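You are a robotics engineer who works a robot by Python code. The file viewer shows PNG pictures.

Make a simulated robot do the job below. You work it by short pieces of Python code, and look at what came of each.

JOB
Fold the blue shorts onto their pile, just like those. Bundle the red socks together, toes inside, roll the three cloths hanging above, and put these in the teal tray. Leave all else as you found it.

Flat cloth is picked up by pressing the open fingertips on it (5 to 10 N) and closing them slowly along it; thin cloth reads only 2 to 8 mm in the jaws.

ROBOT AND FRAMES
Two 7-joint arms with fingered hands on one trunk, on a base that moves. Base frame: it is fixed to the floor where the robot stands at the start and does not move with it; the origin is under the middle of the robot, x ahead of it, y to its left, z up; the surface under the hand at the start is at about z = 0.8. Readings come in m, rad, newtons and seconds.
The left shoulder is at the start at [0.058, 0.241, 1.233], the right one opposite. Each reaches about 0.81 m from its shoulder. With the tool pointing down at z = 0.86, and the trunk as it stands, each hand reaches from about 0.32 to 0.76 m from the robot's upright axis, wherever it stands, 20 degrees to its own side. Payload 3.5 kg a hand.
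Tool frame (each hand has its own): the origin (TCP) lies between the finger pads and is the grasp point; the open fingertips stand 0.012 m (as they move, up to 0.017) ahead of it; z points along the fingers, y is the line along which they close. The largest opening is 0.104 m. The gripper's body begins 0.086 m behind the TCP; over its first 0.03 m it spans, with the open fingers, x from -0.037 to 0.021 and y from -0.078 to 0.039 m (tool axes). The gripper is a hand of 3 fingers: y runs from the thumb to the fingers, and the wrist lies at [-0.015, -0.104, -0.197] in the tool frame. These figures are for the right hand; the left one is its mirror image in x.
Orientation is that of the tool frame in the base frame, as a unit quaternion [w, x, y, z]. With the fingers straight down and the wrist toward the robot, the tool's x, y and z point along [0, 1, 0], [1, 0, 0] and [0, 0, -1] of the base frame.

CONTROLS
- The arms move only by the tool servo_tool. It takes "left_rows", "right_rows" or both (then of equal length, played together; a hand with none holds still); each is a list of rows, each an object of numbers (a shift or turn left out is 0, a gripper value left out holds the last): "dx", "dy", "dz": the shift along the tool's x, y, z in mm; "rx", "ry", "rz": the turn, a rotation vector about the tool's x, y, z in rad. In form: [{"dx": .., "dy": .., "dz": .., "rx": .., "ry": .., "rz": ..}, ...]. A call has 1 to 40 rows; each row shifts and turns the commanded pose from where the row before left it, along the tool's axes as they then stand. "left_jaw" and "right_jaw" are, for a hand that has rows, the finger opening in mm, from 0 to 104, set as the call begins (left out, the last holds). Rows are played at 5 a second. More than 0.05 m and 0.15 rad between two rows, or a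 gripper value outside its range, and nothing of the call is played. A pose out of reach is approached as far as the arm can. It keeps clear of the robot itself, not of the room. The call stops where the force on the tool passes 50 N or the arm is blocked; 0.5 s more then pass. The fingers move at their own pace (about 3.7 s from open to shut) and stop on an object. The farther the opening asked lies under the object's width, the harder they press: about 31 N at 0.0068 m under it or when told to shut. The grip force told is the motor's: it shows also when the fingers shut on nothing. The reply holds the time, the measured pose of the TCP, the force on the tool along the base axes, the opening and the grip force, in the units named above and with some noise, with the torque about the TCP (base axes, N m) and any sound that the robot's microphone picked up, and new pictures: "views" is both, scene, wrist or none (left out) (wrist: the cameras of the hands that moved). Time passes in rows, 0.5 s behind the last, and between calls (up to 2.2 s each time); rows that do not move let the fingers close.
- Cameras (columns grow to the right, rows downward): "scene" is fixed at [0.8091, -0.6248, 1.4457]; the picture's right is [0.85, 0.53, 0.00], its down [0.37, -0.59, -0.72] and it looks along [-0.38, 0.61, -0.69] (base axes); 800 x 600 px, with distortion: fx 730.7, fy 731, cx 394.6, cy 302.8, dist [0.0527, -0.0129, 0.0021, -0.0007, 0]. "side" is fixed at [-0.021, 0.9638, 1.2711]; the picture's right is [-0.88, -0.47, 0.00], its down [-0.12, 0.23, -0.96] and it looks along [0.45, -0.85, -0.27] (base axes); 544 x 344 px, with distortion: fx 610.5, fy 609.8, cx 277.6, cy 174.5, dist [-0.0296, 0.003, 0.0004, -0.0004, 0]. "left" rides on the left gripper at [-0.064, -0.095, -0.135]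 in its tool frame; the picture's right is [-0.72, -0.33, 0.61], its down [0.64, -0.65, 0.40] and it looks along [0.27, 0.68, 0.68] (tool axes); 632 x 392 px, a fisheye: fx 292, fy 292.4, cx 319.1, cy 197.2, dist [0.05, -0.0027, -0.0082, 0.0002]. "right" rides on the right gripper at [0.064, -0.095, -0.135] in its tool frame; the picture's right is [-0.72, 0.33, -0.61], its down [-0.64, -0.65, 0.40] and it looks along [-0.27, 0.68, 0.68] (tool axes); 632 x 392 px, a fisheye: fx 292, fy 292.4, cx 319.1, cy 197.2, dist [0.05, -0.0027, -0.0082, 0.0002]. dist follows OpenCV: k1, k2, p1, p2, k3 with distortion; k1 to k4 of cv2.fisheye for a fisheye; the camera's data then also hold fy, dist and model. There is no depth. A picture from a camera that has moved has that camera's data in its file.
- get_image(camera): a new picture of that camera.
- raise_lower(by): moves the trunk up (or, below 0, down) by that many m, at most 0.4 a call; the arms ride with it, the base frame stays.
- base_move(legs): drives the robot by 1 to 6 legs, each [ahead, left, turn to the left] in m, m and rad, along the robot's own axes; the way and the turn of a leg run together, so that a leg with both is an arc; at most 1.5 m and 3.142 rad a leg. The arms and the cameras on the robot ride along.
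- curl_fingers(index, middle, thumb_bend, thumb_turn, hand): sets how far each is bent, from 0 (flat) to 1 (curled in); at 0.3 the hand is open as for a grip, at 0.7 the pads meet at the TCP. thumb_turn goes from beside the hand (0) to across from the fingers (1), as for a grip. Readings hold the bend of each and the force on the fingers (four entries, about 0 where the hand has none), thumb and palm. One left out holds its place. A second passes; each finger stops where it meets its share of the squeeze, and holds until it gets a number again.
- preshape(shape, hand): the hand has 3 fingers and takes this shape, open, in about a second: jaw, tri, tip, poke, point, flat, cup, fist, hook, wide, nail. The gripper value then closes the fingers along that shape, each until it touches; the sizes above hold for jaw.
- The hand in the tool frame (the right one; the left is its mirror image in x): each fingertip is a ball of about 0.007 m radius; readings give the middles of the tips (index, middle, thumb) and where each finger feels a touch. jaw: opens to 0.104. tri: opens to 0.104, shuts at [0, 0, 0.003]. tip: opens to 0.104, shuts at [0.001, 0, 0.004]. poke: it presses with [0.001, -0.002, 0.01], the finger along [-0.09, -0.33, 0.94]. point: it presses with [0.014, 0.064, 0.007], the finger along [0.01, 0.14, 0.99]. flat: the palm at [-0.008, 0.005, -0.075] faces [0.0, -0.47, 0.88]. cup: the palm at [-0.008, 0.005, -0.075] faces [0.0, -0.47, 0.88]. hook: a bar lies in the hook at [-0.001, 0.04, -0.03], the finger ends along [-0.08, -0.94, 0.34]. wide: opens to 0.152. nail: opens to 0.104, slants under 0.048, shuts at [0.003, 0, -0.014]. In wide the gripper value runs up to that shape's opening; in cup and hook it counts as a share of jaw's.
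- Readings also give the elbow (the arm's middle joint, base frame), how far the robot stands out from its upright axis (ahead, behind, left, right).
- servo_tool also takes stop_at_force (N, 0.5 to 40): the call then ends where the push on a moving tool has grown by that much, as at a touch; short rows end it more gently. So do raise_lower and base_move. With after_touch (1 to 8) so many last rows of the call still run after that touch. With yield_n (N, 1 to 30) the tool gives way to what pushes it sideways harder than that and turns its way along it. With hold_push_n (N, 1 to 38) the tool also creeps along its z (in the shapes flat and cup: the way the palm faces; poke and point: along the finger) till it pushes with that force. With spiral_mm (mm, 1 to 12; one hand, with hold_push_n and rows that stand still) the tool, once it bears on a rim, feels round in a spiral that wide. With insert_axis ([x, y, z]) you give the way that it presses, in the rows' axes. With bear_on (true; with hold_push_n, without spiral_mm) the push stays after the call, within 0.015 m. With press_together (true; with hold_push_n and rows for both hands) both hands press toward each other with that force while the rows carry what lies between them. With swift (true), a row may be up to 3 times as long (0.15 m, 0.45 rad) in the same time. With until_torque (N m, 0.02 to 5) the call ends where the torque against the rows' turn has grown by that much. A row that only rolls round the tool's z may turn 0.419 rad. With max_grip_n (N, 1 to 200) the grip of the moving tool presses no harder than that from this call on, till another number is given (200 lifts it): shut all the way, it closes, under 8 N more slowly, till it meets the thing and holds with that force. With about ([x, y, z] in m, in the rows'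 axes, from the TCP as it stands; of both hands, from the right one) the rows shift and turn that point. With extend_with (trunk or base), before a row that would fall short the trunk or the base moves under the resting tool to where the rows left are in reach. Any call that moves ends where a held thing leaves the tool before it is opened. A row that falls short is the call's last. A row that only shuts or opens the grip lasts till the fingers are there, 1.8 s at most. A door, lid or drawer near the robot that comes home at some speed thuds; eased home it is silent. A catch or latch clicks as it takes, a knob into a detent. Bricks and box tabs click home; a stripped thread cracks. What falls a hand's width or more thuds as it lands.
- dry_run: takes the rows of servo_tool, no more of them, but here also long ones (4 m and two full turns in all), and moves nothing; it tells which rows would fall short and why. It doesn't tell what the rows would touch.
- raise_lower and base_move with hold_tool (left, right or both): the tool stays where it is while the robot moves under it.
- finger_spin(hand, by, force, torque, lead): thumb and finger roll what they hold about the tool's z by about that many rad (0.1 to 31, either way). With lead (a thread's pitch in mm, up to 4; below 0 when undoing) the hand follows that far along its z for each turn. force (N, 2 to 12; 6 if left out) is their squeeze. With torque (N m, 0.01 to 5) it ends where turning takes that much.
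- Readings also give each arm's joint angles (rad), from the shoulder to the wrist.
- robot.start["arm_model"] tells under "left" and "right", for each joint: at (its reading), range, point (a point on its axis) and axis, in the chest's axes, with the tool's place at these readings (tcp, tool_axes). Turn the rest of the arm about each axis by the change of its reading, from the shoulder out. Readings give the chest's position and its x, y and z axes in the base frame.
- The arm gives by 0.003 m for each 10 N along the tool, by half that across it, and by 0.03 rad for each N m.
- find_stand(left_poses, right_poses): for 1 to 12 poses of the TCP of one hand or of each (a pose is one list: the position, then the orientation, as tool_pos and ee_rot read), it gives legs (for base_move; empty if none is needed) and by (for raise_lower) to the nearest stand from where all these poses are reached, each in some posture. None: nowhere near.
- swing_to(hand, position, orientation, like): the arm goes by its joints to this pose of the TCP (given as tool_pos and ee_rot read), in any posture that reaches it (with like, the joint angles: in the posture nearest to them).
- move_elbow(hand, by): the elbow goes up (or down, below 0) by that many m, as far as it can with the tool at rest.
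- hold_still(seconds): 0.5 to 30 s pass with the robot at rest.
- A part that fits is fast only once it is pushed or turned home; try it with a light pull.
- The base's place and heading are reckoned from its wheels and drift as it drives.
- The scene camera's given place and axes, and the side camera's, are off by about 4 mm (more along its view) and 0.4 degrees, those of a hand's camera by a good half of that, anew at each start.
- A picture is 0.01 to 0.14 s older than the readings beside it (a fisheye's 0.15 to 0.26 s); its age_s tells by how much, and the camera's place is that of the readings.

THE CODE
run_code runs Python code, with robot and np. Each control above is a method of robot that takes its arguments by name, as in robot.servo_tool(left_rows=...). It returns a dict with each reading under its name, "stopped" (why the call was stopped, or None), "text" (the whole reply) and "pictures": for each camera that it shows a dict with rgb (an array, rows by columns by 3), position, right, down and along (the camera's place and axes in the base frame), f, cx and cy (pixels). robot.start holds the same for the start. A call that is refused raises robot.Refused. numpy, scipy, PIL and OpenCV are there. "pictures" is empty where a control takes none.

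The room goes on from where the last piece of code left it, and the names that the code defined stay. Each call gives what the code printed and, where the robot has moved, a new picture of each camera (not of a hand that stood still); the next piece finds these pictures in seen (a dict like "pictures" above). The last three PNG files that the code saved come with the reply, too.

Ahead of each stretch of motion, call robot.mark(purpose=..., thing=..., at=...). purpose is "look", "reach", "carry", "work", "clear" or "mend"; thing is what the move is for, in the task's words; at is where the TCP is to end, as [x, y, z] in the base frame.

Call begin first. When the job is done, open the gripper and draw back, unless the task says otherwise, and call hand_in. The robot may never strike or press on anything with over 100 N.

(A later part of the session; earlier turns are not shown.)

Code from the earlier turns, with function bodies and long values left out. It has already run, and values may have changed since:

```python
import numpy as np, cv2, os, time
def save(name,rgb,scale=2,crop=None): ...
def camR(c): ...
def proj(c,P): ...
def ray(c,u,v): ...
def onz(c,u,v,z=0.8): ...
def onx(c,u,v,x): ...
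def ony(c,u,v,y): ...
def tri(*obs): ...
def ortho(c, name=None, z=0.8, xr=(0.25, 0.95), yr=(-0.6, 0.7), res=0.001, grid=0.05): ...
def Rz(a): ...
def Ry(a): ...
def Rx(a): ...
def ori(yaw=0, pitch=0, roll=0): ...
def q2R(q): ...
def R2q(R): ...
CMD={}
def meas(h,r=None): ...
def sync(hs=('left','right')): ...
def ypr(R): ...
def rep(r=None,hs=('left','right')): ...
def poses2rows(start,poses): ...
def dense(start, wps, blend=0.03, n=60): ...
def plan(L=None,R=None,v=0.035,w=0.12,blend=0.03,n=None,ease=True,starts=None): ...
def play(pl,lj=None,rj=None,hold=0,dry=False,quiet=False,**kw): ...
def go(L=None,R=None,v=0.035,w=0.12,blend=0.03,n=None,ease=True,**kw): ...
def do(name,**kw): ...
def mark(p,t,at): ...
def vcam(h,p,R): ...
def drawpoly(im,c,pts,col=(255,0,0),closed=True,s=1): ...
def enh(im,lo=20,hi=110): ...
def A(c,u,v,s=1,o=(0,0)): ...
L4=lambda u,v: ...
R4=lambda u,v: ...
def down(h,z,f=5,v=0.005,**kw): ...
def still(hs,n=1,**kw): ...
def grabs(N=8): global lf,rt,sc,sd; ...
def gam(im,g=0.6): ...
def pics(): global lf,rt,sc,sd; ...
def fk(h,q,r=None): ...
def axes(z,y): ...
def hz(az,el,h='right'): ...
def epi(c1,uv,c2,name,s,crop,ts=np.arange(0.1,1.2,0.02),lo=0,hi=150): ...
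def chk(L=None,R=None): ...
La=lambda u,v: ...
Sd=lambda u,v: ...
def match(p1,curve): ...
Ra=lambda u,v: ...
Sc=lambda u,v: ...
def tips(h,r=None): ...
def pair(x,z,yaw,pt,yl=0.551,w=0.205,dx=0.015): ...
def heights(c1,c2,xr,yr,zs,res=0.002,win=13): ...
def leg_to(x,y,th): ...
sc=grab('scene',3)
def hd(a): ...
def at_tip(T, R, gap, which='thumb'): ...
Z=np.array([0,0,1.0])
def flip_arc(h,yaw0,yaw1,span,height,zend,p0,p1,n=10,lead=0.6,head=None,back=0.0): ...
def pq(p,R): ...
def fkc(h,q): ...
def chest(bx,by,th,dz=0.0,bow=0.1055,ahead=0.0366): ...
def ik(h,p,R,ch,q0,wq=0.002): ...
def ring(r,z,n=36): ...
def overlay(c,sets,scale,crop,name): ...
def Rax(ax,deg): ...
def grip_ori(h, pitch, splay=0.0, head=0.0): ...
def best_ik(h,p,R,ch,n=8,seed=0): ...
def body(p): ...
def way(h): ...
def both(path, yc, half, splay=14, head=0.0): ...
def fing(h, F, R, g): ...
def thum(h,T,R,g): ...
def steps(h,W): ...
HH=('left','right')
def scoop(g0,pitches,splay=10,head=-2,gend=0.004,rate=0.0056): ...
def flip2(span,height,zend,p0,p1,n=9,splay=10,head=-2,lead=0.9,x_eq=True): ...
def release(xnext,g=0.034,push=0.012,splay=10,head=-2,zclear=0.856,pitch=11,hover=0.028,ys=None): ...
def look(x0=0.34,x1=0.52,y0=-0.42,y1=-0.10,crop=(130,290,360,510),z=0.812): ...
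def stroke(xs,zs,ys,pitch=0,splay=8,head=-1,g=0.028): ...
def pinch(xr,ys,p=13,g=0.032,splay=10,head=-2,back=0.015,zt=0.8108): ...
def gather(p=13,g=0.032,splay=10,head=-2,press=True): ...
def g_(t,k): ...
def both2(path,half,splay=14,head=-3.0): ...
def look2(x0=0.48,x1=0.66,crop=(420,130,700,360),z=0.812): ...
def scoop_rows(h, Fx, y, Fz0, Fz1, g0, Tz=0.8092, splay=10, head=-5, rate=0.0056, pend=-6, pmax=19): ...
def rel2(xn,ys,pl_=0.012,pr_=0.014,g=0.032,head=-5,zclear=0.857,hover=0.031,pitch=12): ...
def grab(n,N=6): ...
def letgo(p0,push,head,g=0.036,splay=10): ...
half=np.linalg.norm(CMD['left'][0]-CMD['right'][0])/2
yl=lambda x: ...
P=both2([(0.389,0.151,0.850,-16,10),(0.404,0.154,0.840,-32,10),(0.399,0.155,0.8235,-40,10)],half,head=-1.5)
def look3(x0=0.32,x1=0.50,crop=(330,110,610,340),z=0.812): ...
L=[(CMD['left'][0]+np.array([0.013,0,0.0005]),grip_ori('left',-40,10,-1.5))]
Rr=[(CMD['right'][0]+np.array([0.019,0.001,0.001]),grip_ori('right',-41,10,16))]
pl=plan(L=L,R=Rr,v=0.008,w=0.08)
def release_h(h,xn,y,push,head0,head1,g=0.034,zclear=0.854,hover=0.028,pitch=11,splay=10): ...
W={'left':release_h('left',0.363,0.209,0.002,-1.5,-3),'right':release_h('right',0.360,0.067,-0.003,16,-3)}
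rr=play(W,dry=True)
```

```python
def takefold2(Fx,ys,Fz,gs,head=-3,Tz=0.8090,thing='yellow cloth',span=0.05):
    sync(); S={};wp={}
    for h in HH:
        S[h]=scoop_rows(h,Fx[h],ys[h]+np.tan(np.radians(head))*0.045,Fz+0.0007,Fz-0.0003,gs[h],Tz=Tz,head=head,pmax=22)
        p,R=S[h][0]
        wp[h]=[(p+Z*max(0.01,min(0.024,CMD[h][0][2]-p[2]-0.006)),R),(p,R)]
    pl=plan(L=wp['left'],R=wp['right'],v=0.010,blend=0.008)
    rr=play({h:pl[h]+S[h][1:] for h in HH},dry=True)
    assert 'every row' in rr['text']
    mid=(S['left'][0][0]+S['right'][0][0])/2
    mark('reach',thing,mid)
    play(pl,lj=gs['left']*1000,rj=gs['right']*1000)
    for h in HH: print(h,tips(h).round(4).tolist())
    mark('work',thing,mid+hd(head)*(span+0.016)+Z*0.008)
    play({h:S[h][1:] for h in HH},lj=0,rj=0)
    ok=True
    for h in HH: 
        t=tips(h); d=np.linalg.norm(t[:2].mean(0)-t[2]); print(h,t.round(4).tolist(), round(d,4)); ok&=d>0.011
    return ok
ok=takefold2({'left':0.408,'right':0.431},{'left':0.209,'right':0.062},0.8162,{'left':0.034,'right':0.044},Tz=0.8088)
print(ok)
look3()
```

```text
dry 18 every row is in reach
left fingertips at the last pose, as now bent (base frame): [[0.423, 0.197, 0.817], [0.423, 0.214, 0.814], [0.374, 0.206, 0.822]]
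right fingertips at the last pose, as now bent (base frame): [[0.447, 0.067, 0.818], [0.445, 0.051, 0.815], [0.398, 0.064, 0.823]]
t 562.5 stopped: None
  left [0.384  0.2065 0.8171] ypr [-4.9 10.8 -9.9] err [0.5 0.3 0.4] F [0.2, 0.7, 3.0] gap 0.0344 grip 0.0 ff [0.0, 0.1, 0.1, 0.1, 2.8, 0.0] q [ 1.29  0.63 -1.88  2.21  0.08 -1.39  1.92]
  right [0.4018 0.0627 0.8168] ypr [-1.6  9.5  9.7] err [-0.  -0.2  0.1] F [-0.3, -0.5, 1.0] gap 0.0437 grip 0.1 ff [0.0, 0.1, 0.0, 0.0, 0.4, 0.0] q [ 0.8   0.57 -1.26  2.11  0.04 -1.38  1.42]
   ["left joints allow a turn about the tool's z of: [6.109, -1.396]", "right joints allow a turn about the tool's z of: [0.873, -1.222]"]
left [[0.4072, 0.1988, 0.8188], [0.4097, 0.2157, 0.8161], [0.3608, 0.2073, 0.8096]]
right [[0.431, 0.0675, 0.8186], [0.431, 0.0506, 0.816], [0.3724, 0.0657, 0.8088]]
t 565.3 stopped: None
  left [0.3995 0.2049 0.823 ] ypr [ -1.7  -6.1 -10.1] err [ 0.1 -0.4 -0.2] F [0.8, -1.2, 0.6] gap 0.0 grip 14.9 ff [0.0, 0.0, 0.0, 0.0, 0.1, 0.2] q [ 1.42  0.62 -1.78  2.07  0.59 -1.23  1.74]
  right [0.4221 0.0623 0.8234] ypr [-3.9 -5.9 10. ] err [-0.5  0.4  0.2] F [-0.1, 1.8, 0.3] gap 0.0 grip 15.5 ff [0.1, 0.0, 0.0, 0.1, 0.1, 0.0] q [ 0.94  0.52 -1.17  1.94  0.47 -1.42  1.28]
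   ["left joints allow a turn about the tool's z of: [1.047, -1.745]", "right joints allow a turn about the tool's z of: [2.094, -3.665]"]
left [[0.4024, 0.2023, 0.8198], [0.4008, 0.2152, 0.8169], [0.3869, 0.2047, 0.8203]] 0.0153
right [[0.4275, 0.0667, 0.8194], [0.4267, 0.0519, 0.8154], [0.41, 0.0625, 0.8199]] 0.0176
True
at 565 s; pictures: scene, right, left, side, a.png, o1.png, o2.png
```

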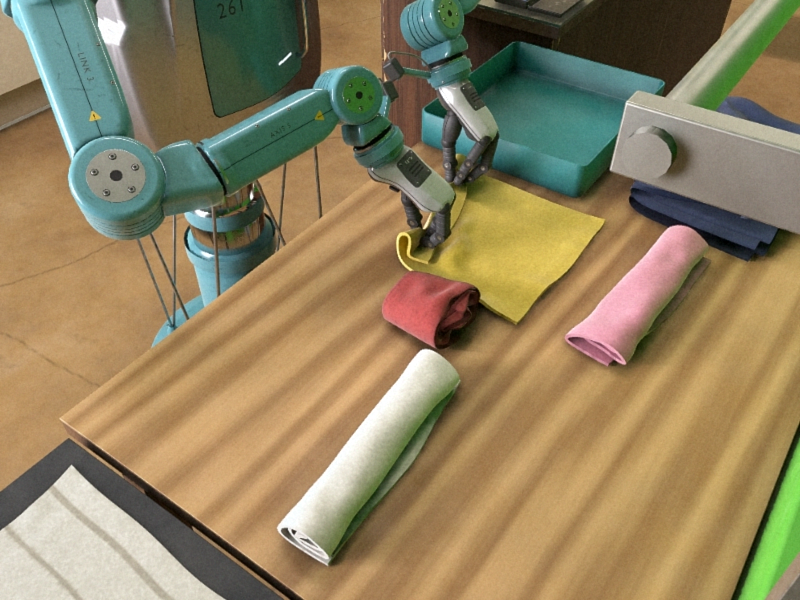

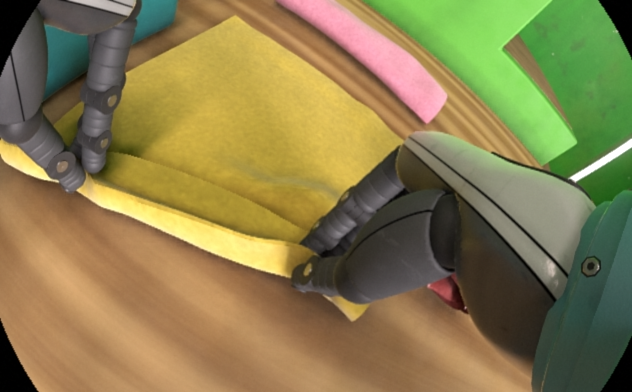

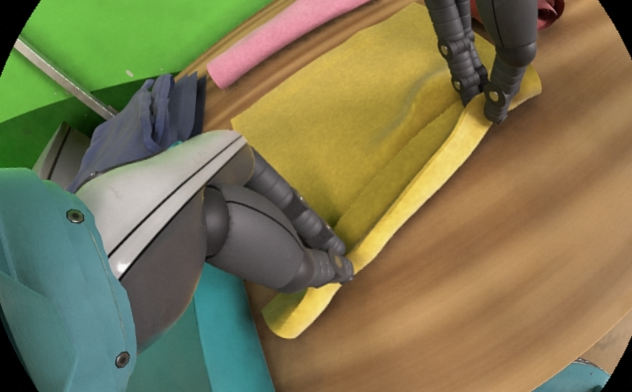

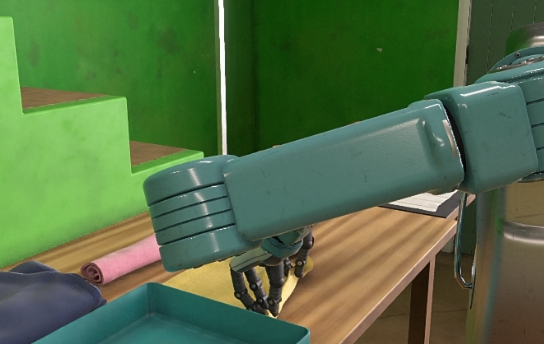

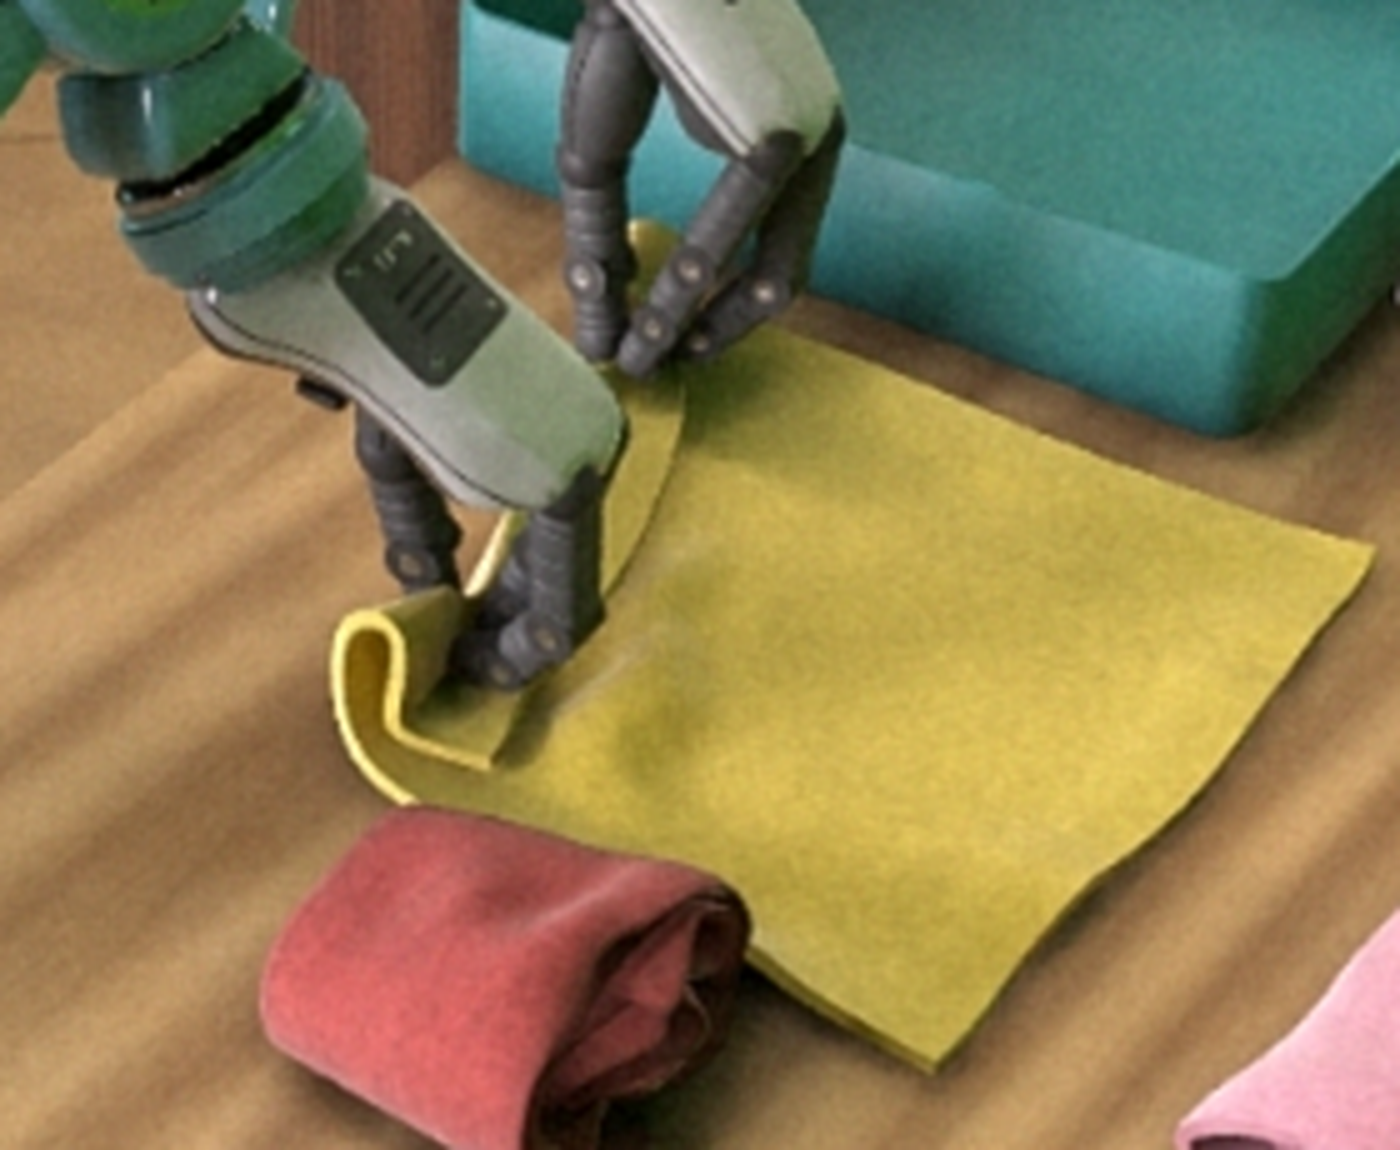

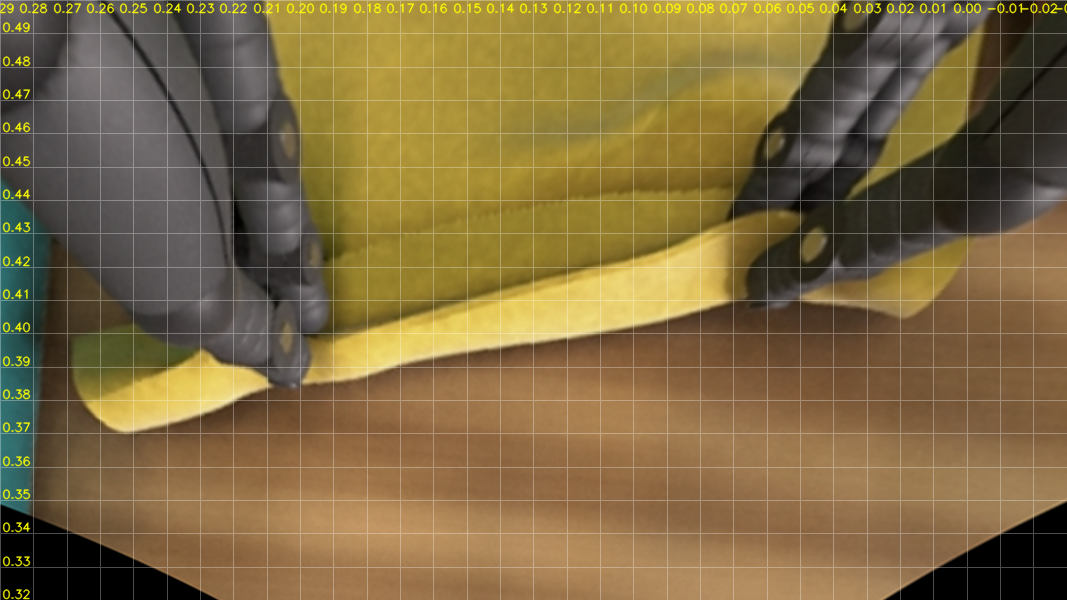

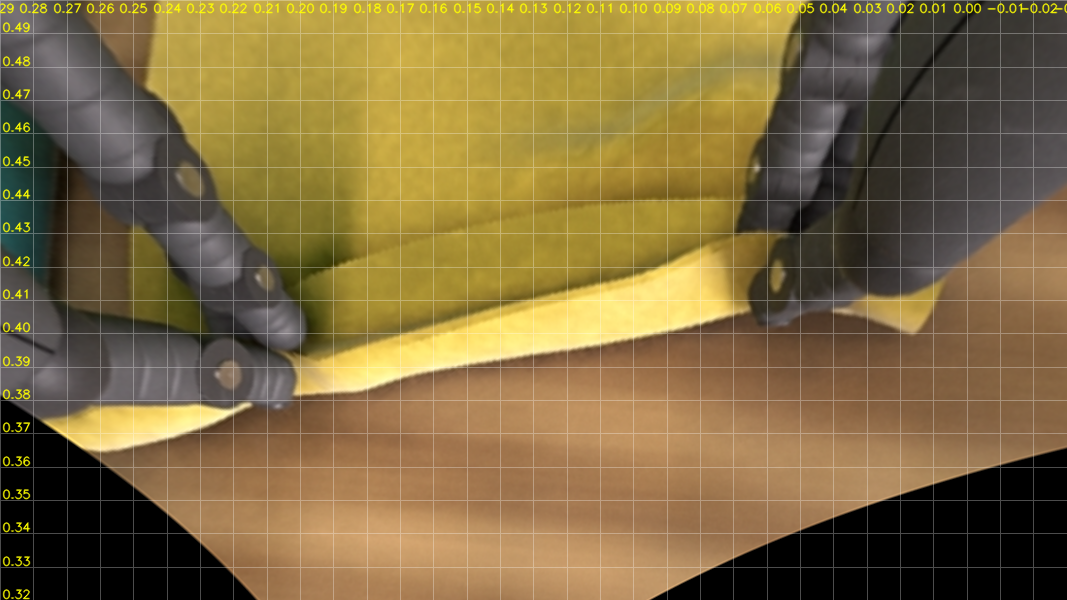

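```python
sync()
def gp(h,x,y,z,p,hd_=-3): return (np.array([x,y,z]),grip_ori(h,p,10,hd_))
L=[gp('left',0.399,0.205,0.836,-11),gp('left',0.411,0.2045,0.849,-20),gp('left',0.437,0.203,0.847,-32),gp('left',0.453,0.202,0.8265,-40)]
Rr=[gp('right',0.405,0.063,0.836,-11),gp('right',0.409,0.063,0.854,-20),gp('right',0.431,0.062,0.850,-32),gp('right',0.444,0.061,0.827,-40)]
pl=plan(L=L,R=Rr,v=0.0105,w=0.09,blend=0.008)
rr=play(pl,dry=True)
if 'every row' in rr['text']:
    play(pl)
    look3(0.36,0.54)
```

```text
dry 10 every row is in reach
left fingertips at the last pose, as now bent (base frame): [[0.452, 0.199, 0.822], [0.452, 0.212, 0.82], [0.441, 0.202, 0.83]]
right fingertips at the last pose, as now bent (base frame): [[0.446, 0.064, 0.82], [0.444, 0.05, 0.817], [0.433, 0.06, 0.831]]
t 567.8 stopped: None
  left [0.4533 0.2019 0.8259] ypr [  3.3 -40.9  -7.6] err [ 0.3 -0.1 -0.6] F [0.7, 0.5, 0.6] gap 0.0 grip 15.1 ff [0.0, 0.0, 0.1, 0.0, 0.0, 0.0] q [ 1.47  0.36 -1.63  1.24  1.53 -1.28  0.98]
  right [0.4444 0.0609 0.8273] ypr [ -9.5 -40.4   7.6] err [ 0.4 -0.1  0.3] F [0.4, -1.1, 0.6] gap 0.0 grip 15.2 ff [0.1, 0.1, 0.1, 0.1, 0.1, 0.1] q [ 1.14  0.27 -1.03  1.25  1.05 -1.62  0.91]
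   ["left joints allow a turn about the tool's z of: [1.396, -1.047]", "right joints allow a turn about the tool's z of: [1.047, -1.396]"]
at 568 s; pictures: scene, right, left, side, a.png, o1.png, o2.png
```

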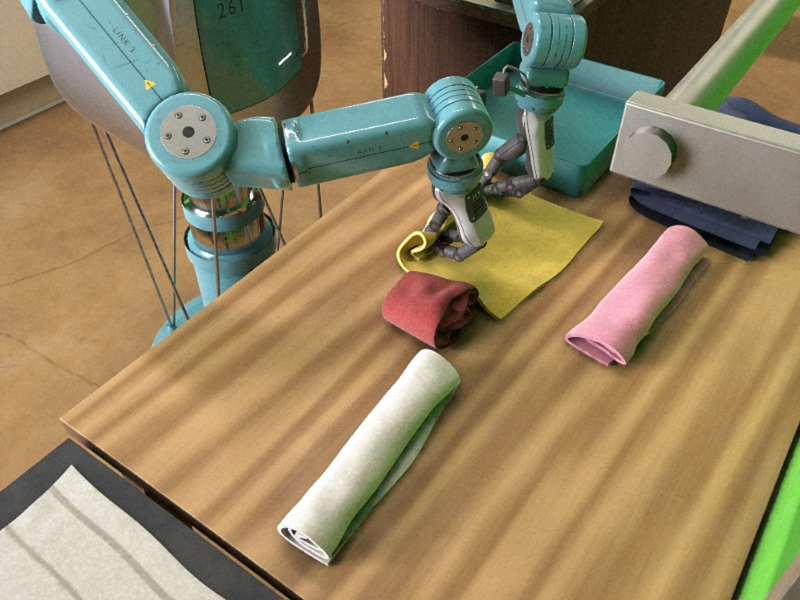

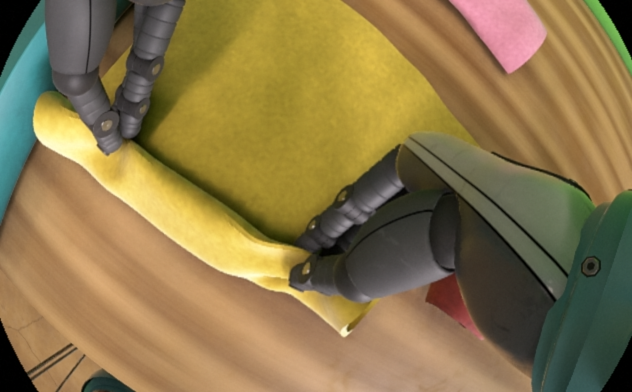

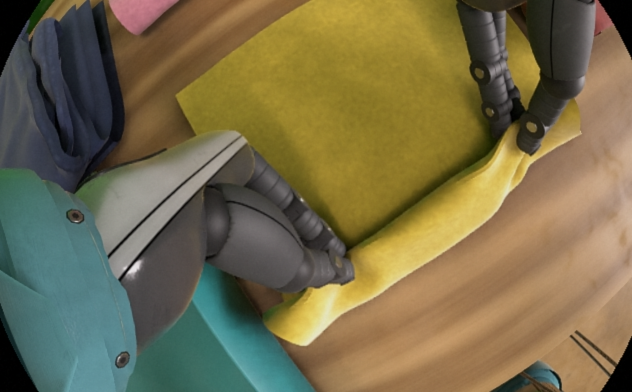

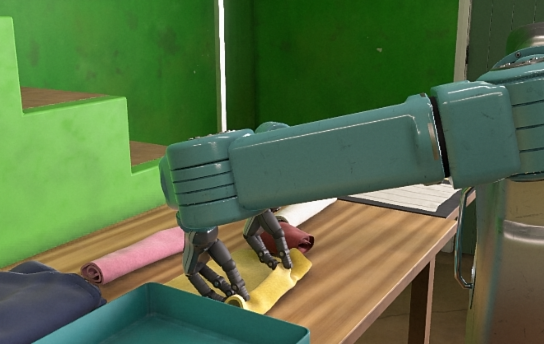

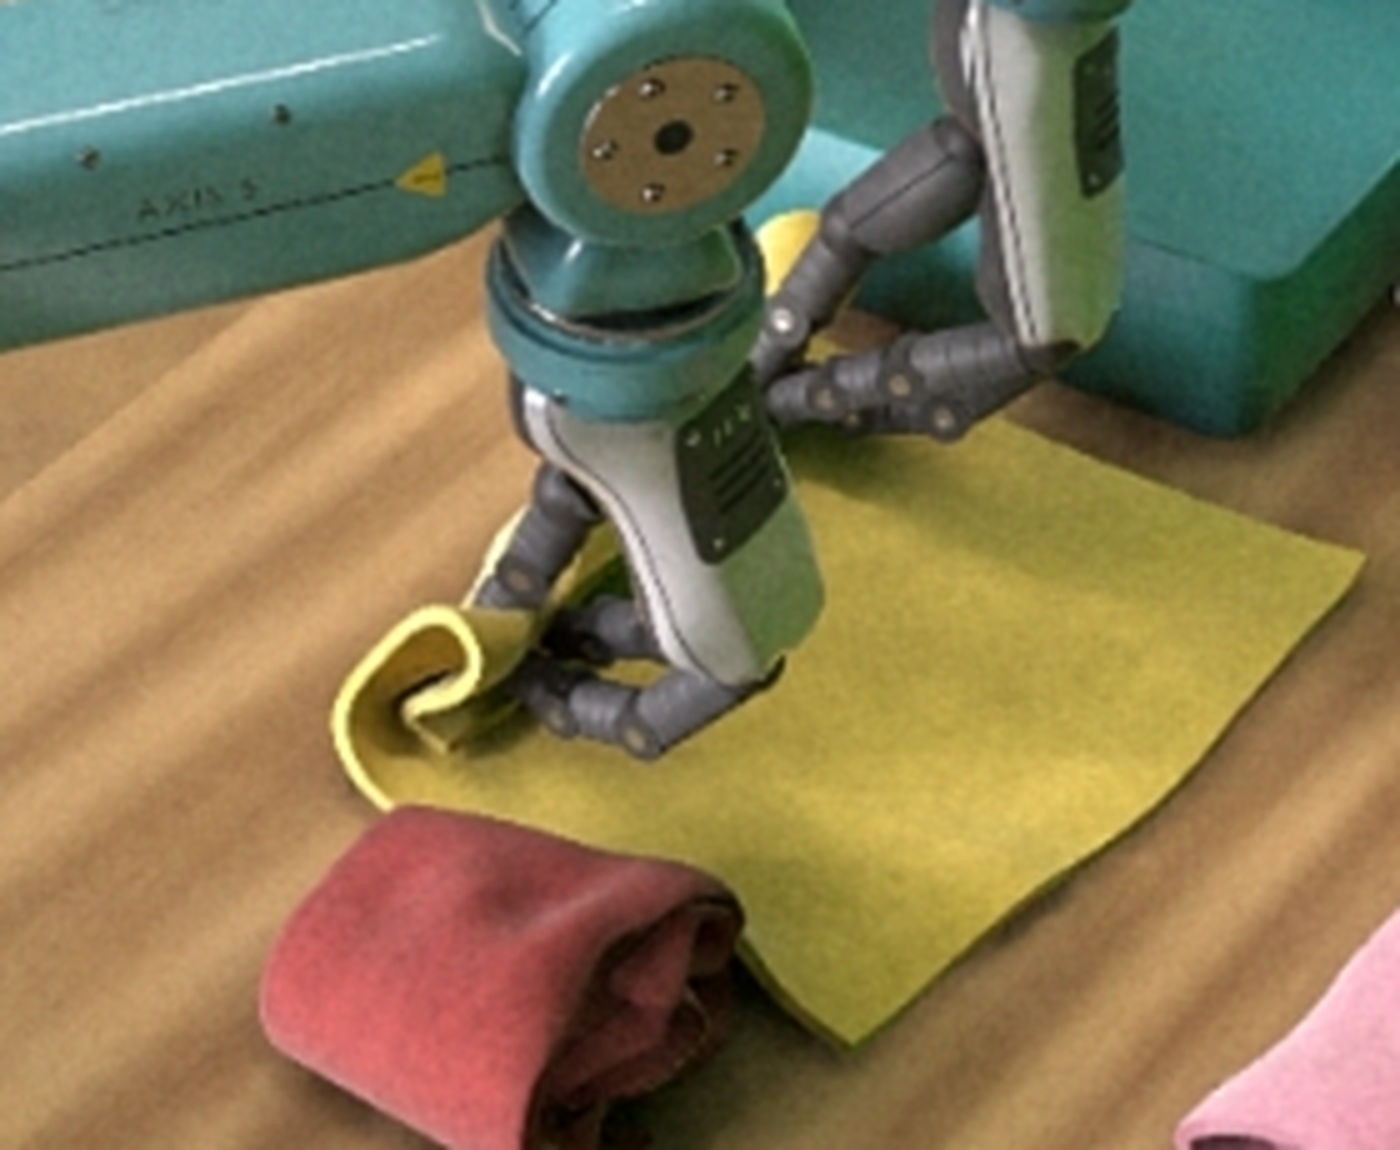

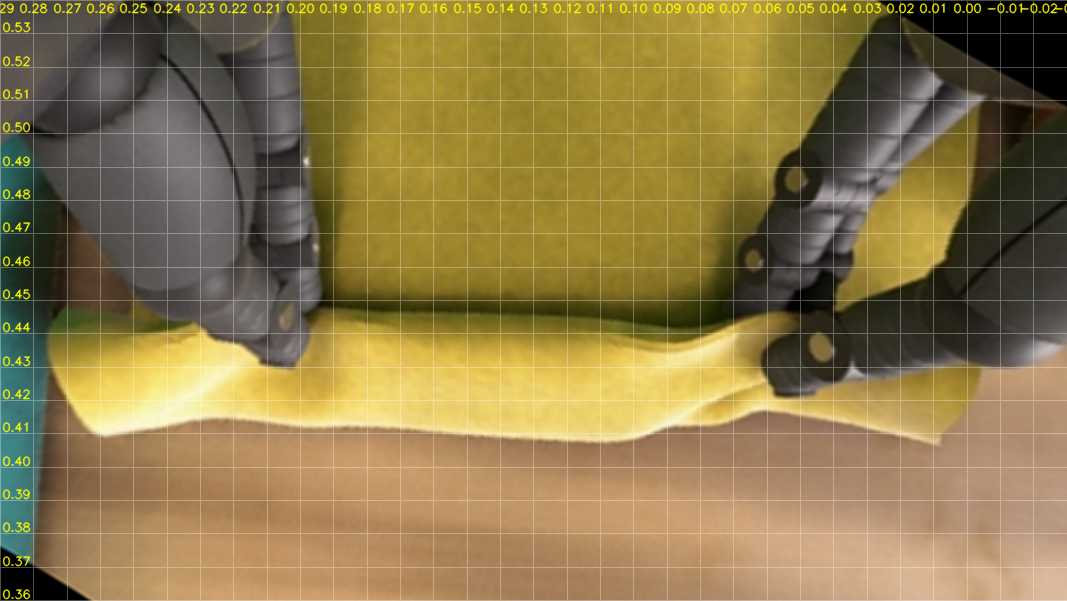

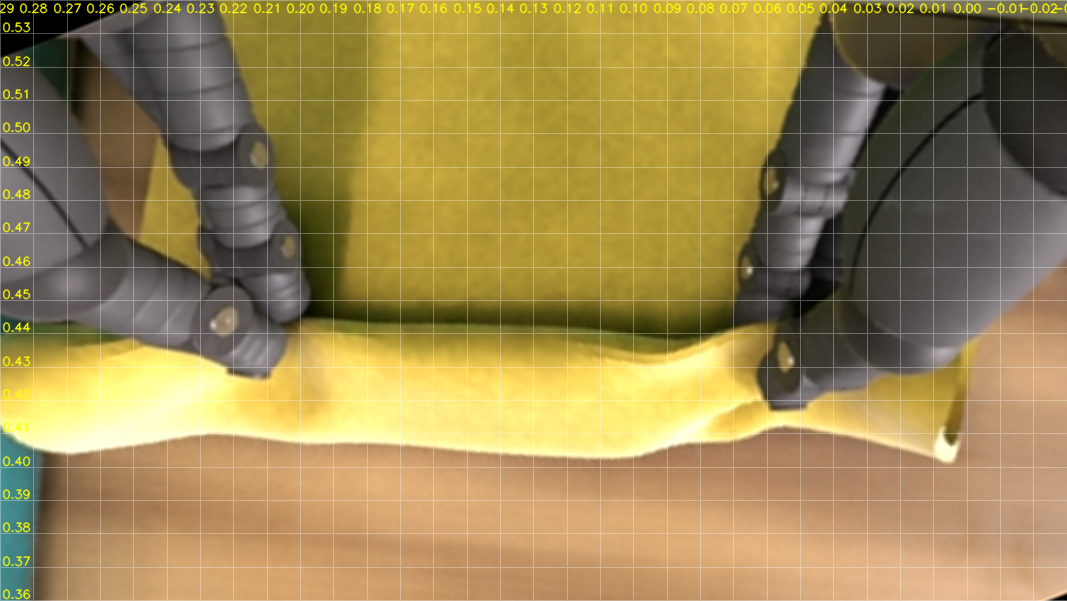

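```python
rel2({'left':0.402,'right':0.401},{'left':0.203,'right':0.062},0.015,0.018,g=0.034,head=-3,pitch=14,zclear=0.859,hover=0.032)
look3(0.37,0.55)
save('a.png',sc['rgb'],8,(370,150,540,310))
```

```text
dry 13 every row is in reach
left fingertips at the last pose, as now bent (base frame): [[0.427, 0.2, 0.848], [0.428, 0.213, 0.846], [0.414, 0.202, 0.842]]
right fingertips at the last pose, as now bent (base frame): [[0.43, 0.066, 0.847], [0.43, 0.049, 0.845], [0.414, 0.061, 0.842]]
t 570.9 stopped: None
  left [0.4248 0.2026 0.8501] ypr [-5.2 14.5 -9.6] err [-0.7  0.3 -0.3] F [0.5, 0.1, -0.1] gap 0.034 grip 0.0 ff [0.0, 0.0, 0.1, 0.0, 0.1, 0.1] q [ 1.38  0.62 -1.84  2.17  0.13 -1.36  1.89]
  right [0.4243 0.0599 0.8497] ypr [-0.8 14.1  9.7] err [-0.2 -0.3 -0.7] F [-0.3, -0.1, 0.7] gap 0.0352 grip 0.0 ff [0.0, 0.0, 0.1, 0.0, 0.1, 0.0] q [ 0.86  0.58 -1.25  2.13  0.03 -1.4   1.41]
   ["left joints allow a turn about the tool's z of: [6.283, -1.396]", "right joints allow a turn about the tool's z of: [0.873, -1.222]"]
at 571 s; pictures: scene, right, left, side, o1.png, o2.png, a.png
```

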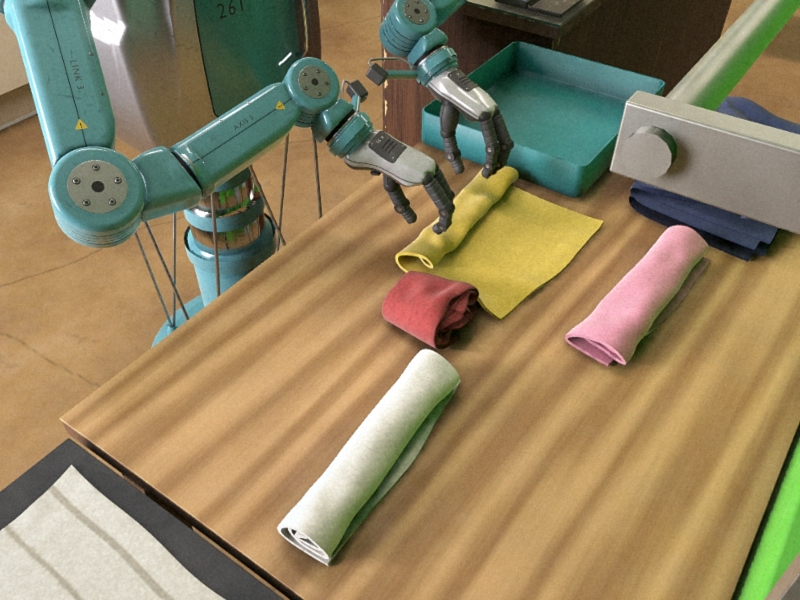

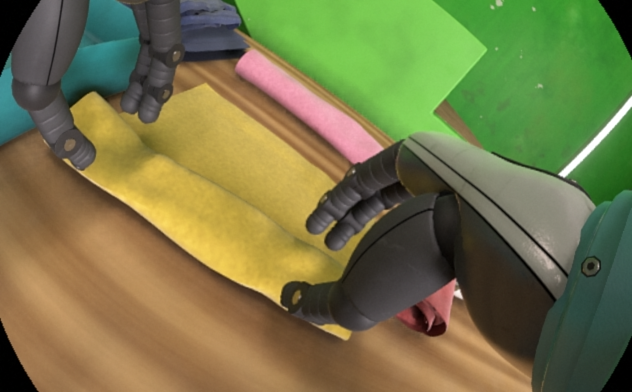

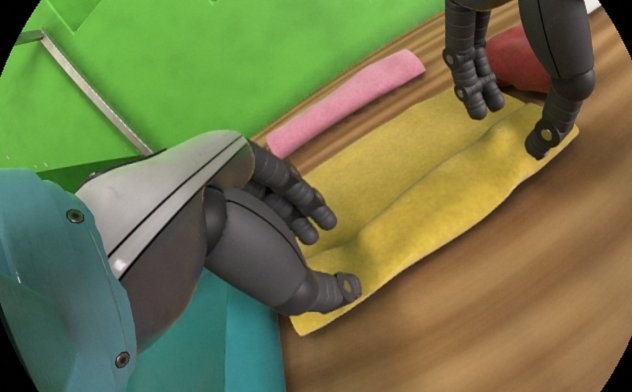

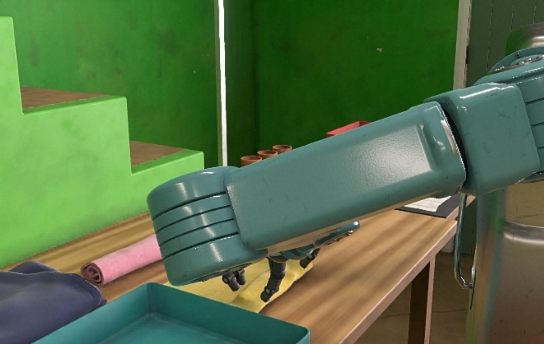

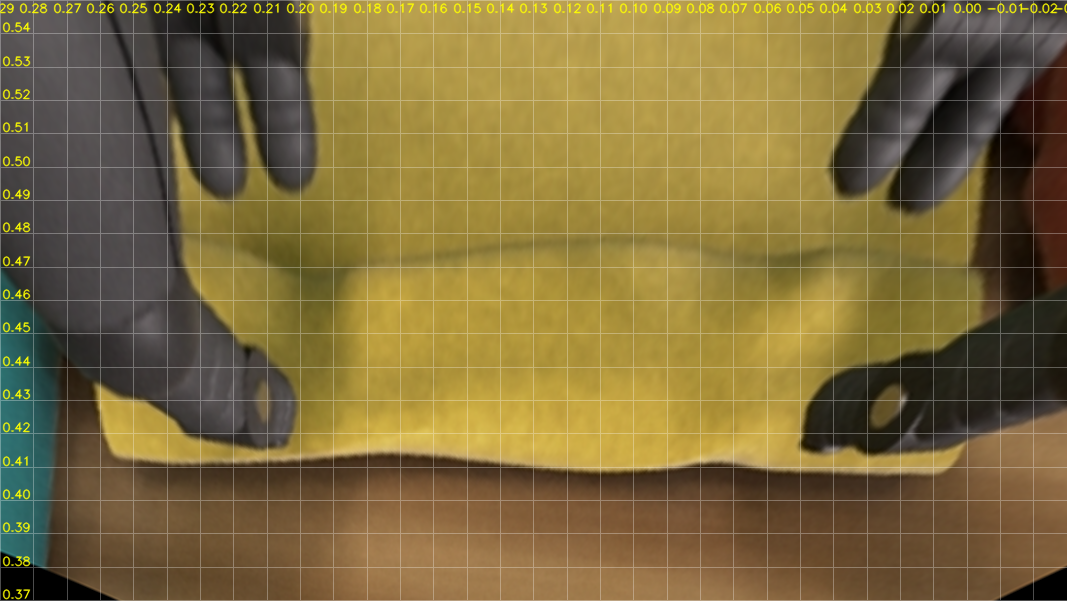

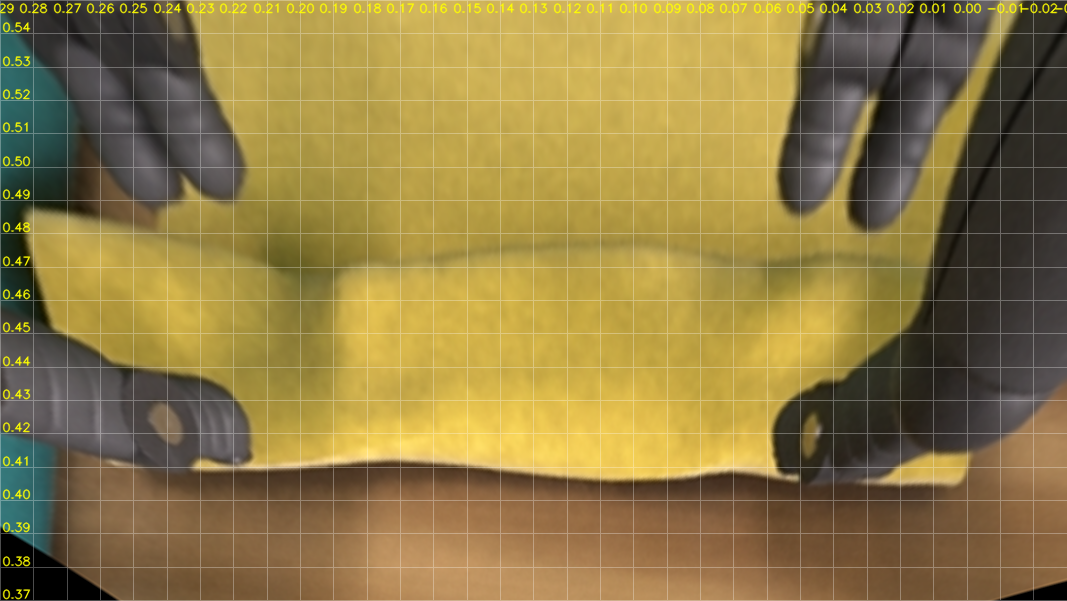

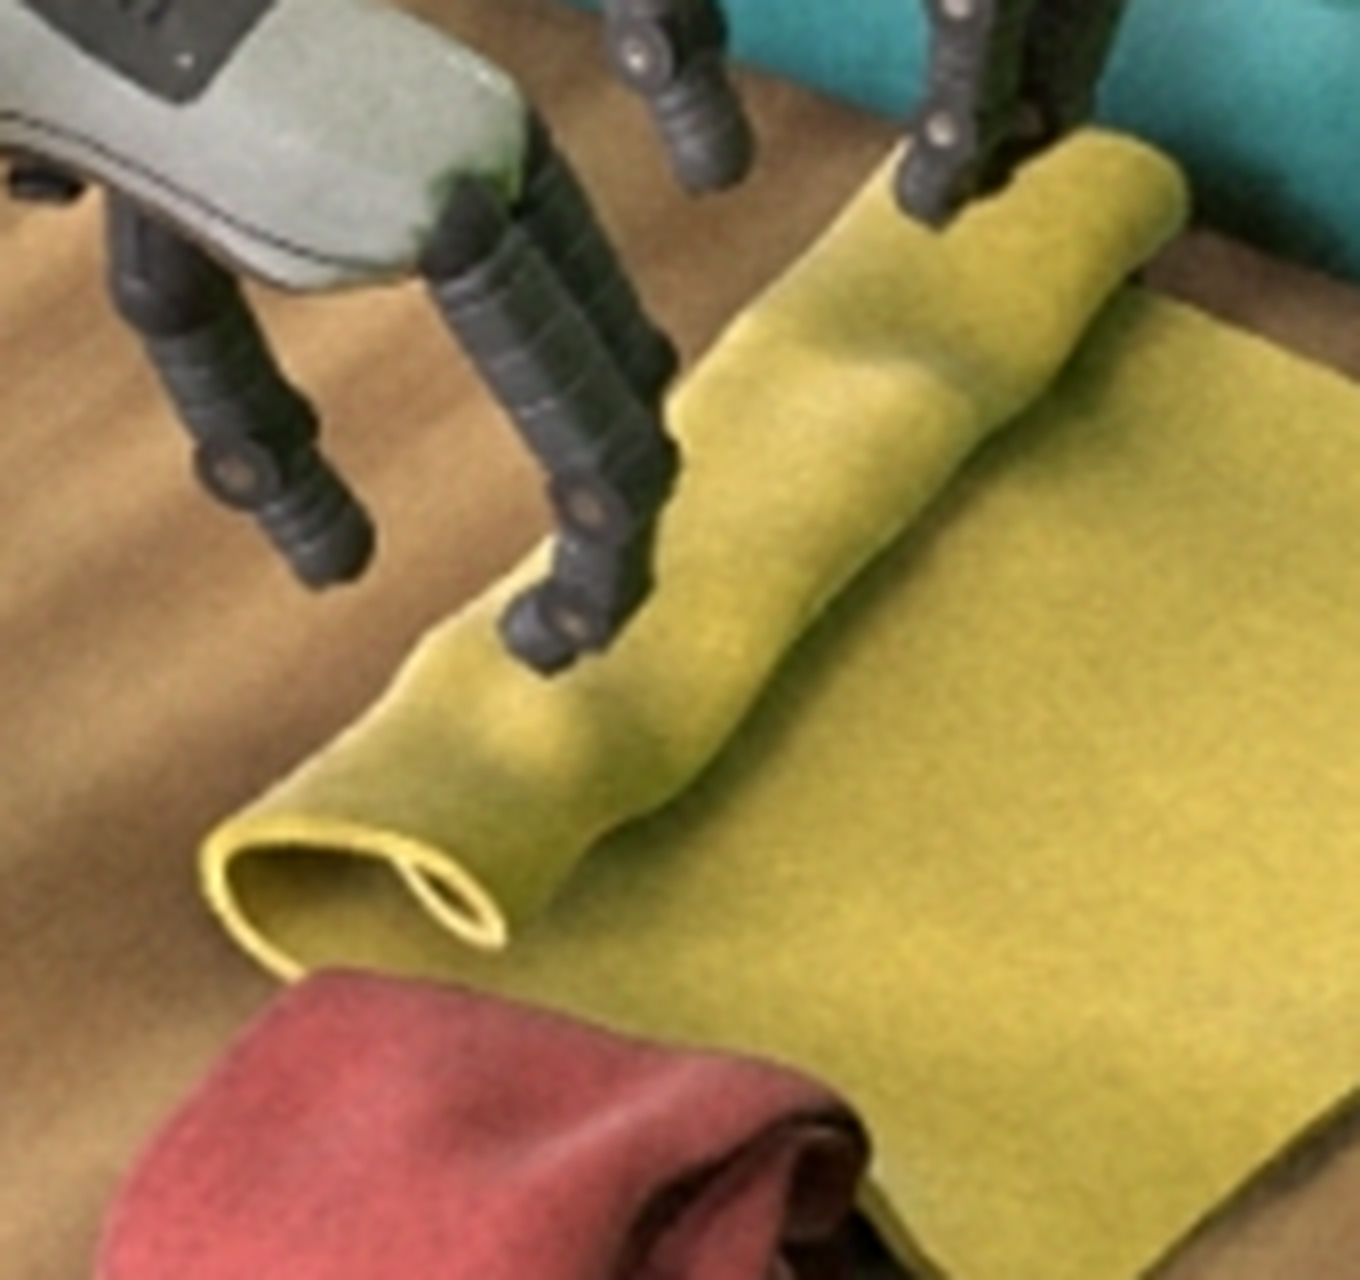

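```python
ok=takefold2({'left':0.443,'right':0.443},{'left':0.200,'right':0.062},0.8190,{'left':0.034,'right':0.035},head=-5,Tz=0.8088,span=0.06)
print(ok)
look3(0.38,0.64)
save('a.png',sc['rgb'],6,(370,130,620,330))
```

```text
dry 15 every row is in reach
left fingertips at the last pose, as now bent (base frame): [[0.458, 0.186, 0.821], [0.459, 0.203, 0.818], [0.41, 0.196, 0.826]]
right fingertips at the last pose, as now bent (base frame): [[0.459, 0.065, 0.821], [0.457, 0.048, 0.818], [0.41, 0.063, 0.826]]
t 572.5 stopped: None
  left [0.4193 0.1964 0.8187] ypr [-7.5 14.  -9.9] err [ 0.7 -0.   0.6] F [0.4, 0.4, 1.4] gap 0.034 grip 0.1 ff [0.0, 0.0, 0.1, 0.0, 0.9, 0.0] q [ 1.33  0.6  -1.88  2.11  0.06 -1.29  1.91]
  right [0.4183 0.0616 0.8186] ypr [-2.7 14.   9.7] err [-0.1 -0.4  0.5] F [-0.9, 0.1, 2.3] gap 0.0359 grip 0.1 ff [0.0, 0.0, 0.0, 0.0, 0.1, 0.0] q [ 0.79  0.56 -1.28  2.08 -0.07 -1.37  1.46]
   ["left joints allow a turn about the tool's z of: [6.109, -1.571]", "right joints allow a turn about the tool's z of: [1.222, -1.571]"]
left [[0.4418, 0.1868, 0.82], [0.4448, 0.2042, 0.8189], [0.3953, 0.1973, 0.8094]]
right [[0.4443, 0.0652, 0.8218], [0.4416, 0.0492, 0.8203], [0.3945, 0.0645, 0.8097]]
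t 575.1 stopped: None
  left [0.4354 0.1946 0.8264] ypr [ -4.   -6.3 -10. ] err [ 1.  -0.4  0.4] F [0.8, -1.2, -0.4] gap 0.0 grip 14.8 ff [0.1, 0.0, 0.0, 0.0, 0.0, 0.0] q [ 1.5   0.56 -1.82  1.92  0.7  -1.1   1.66]
  right [0.435  0.0608 0.8264] ypr [-6.2 -6.2  9.8] err [0.3 0.2 0.4] F [0.4, 2.0, 1.1] gap 0.0 grip 15.0 ff [0.1, 0.0, 0.0, 0.1, 0.0, 0.0] q [ 0.96  0.5  -1.16  1.9   0.48 -1.43  1.3 ]
   ["left joints allow a turn about the tool's z of: [0.873, -2.094]", "right joints allow a turn about the tool's z of: [2.094, -2.967]"]
left [[0.4347, 0.1867, 0.8256], [0.4387, 0.2037, 0.8213], [0.4204, 0.1947, 0.8236]] 0.0163
right [[0.4375, 0.0635, 0.8222], [0.4382, 0.05, 0.8212], [0.4222, 0.0601, 0.8231]] 0.0161
True
at 575 s; pictures: scene, right, left, side, o1.png, o2.png, a.png
```

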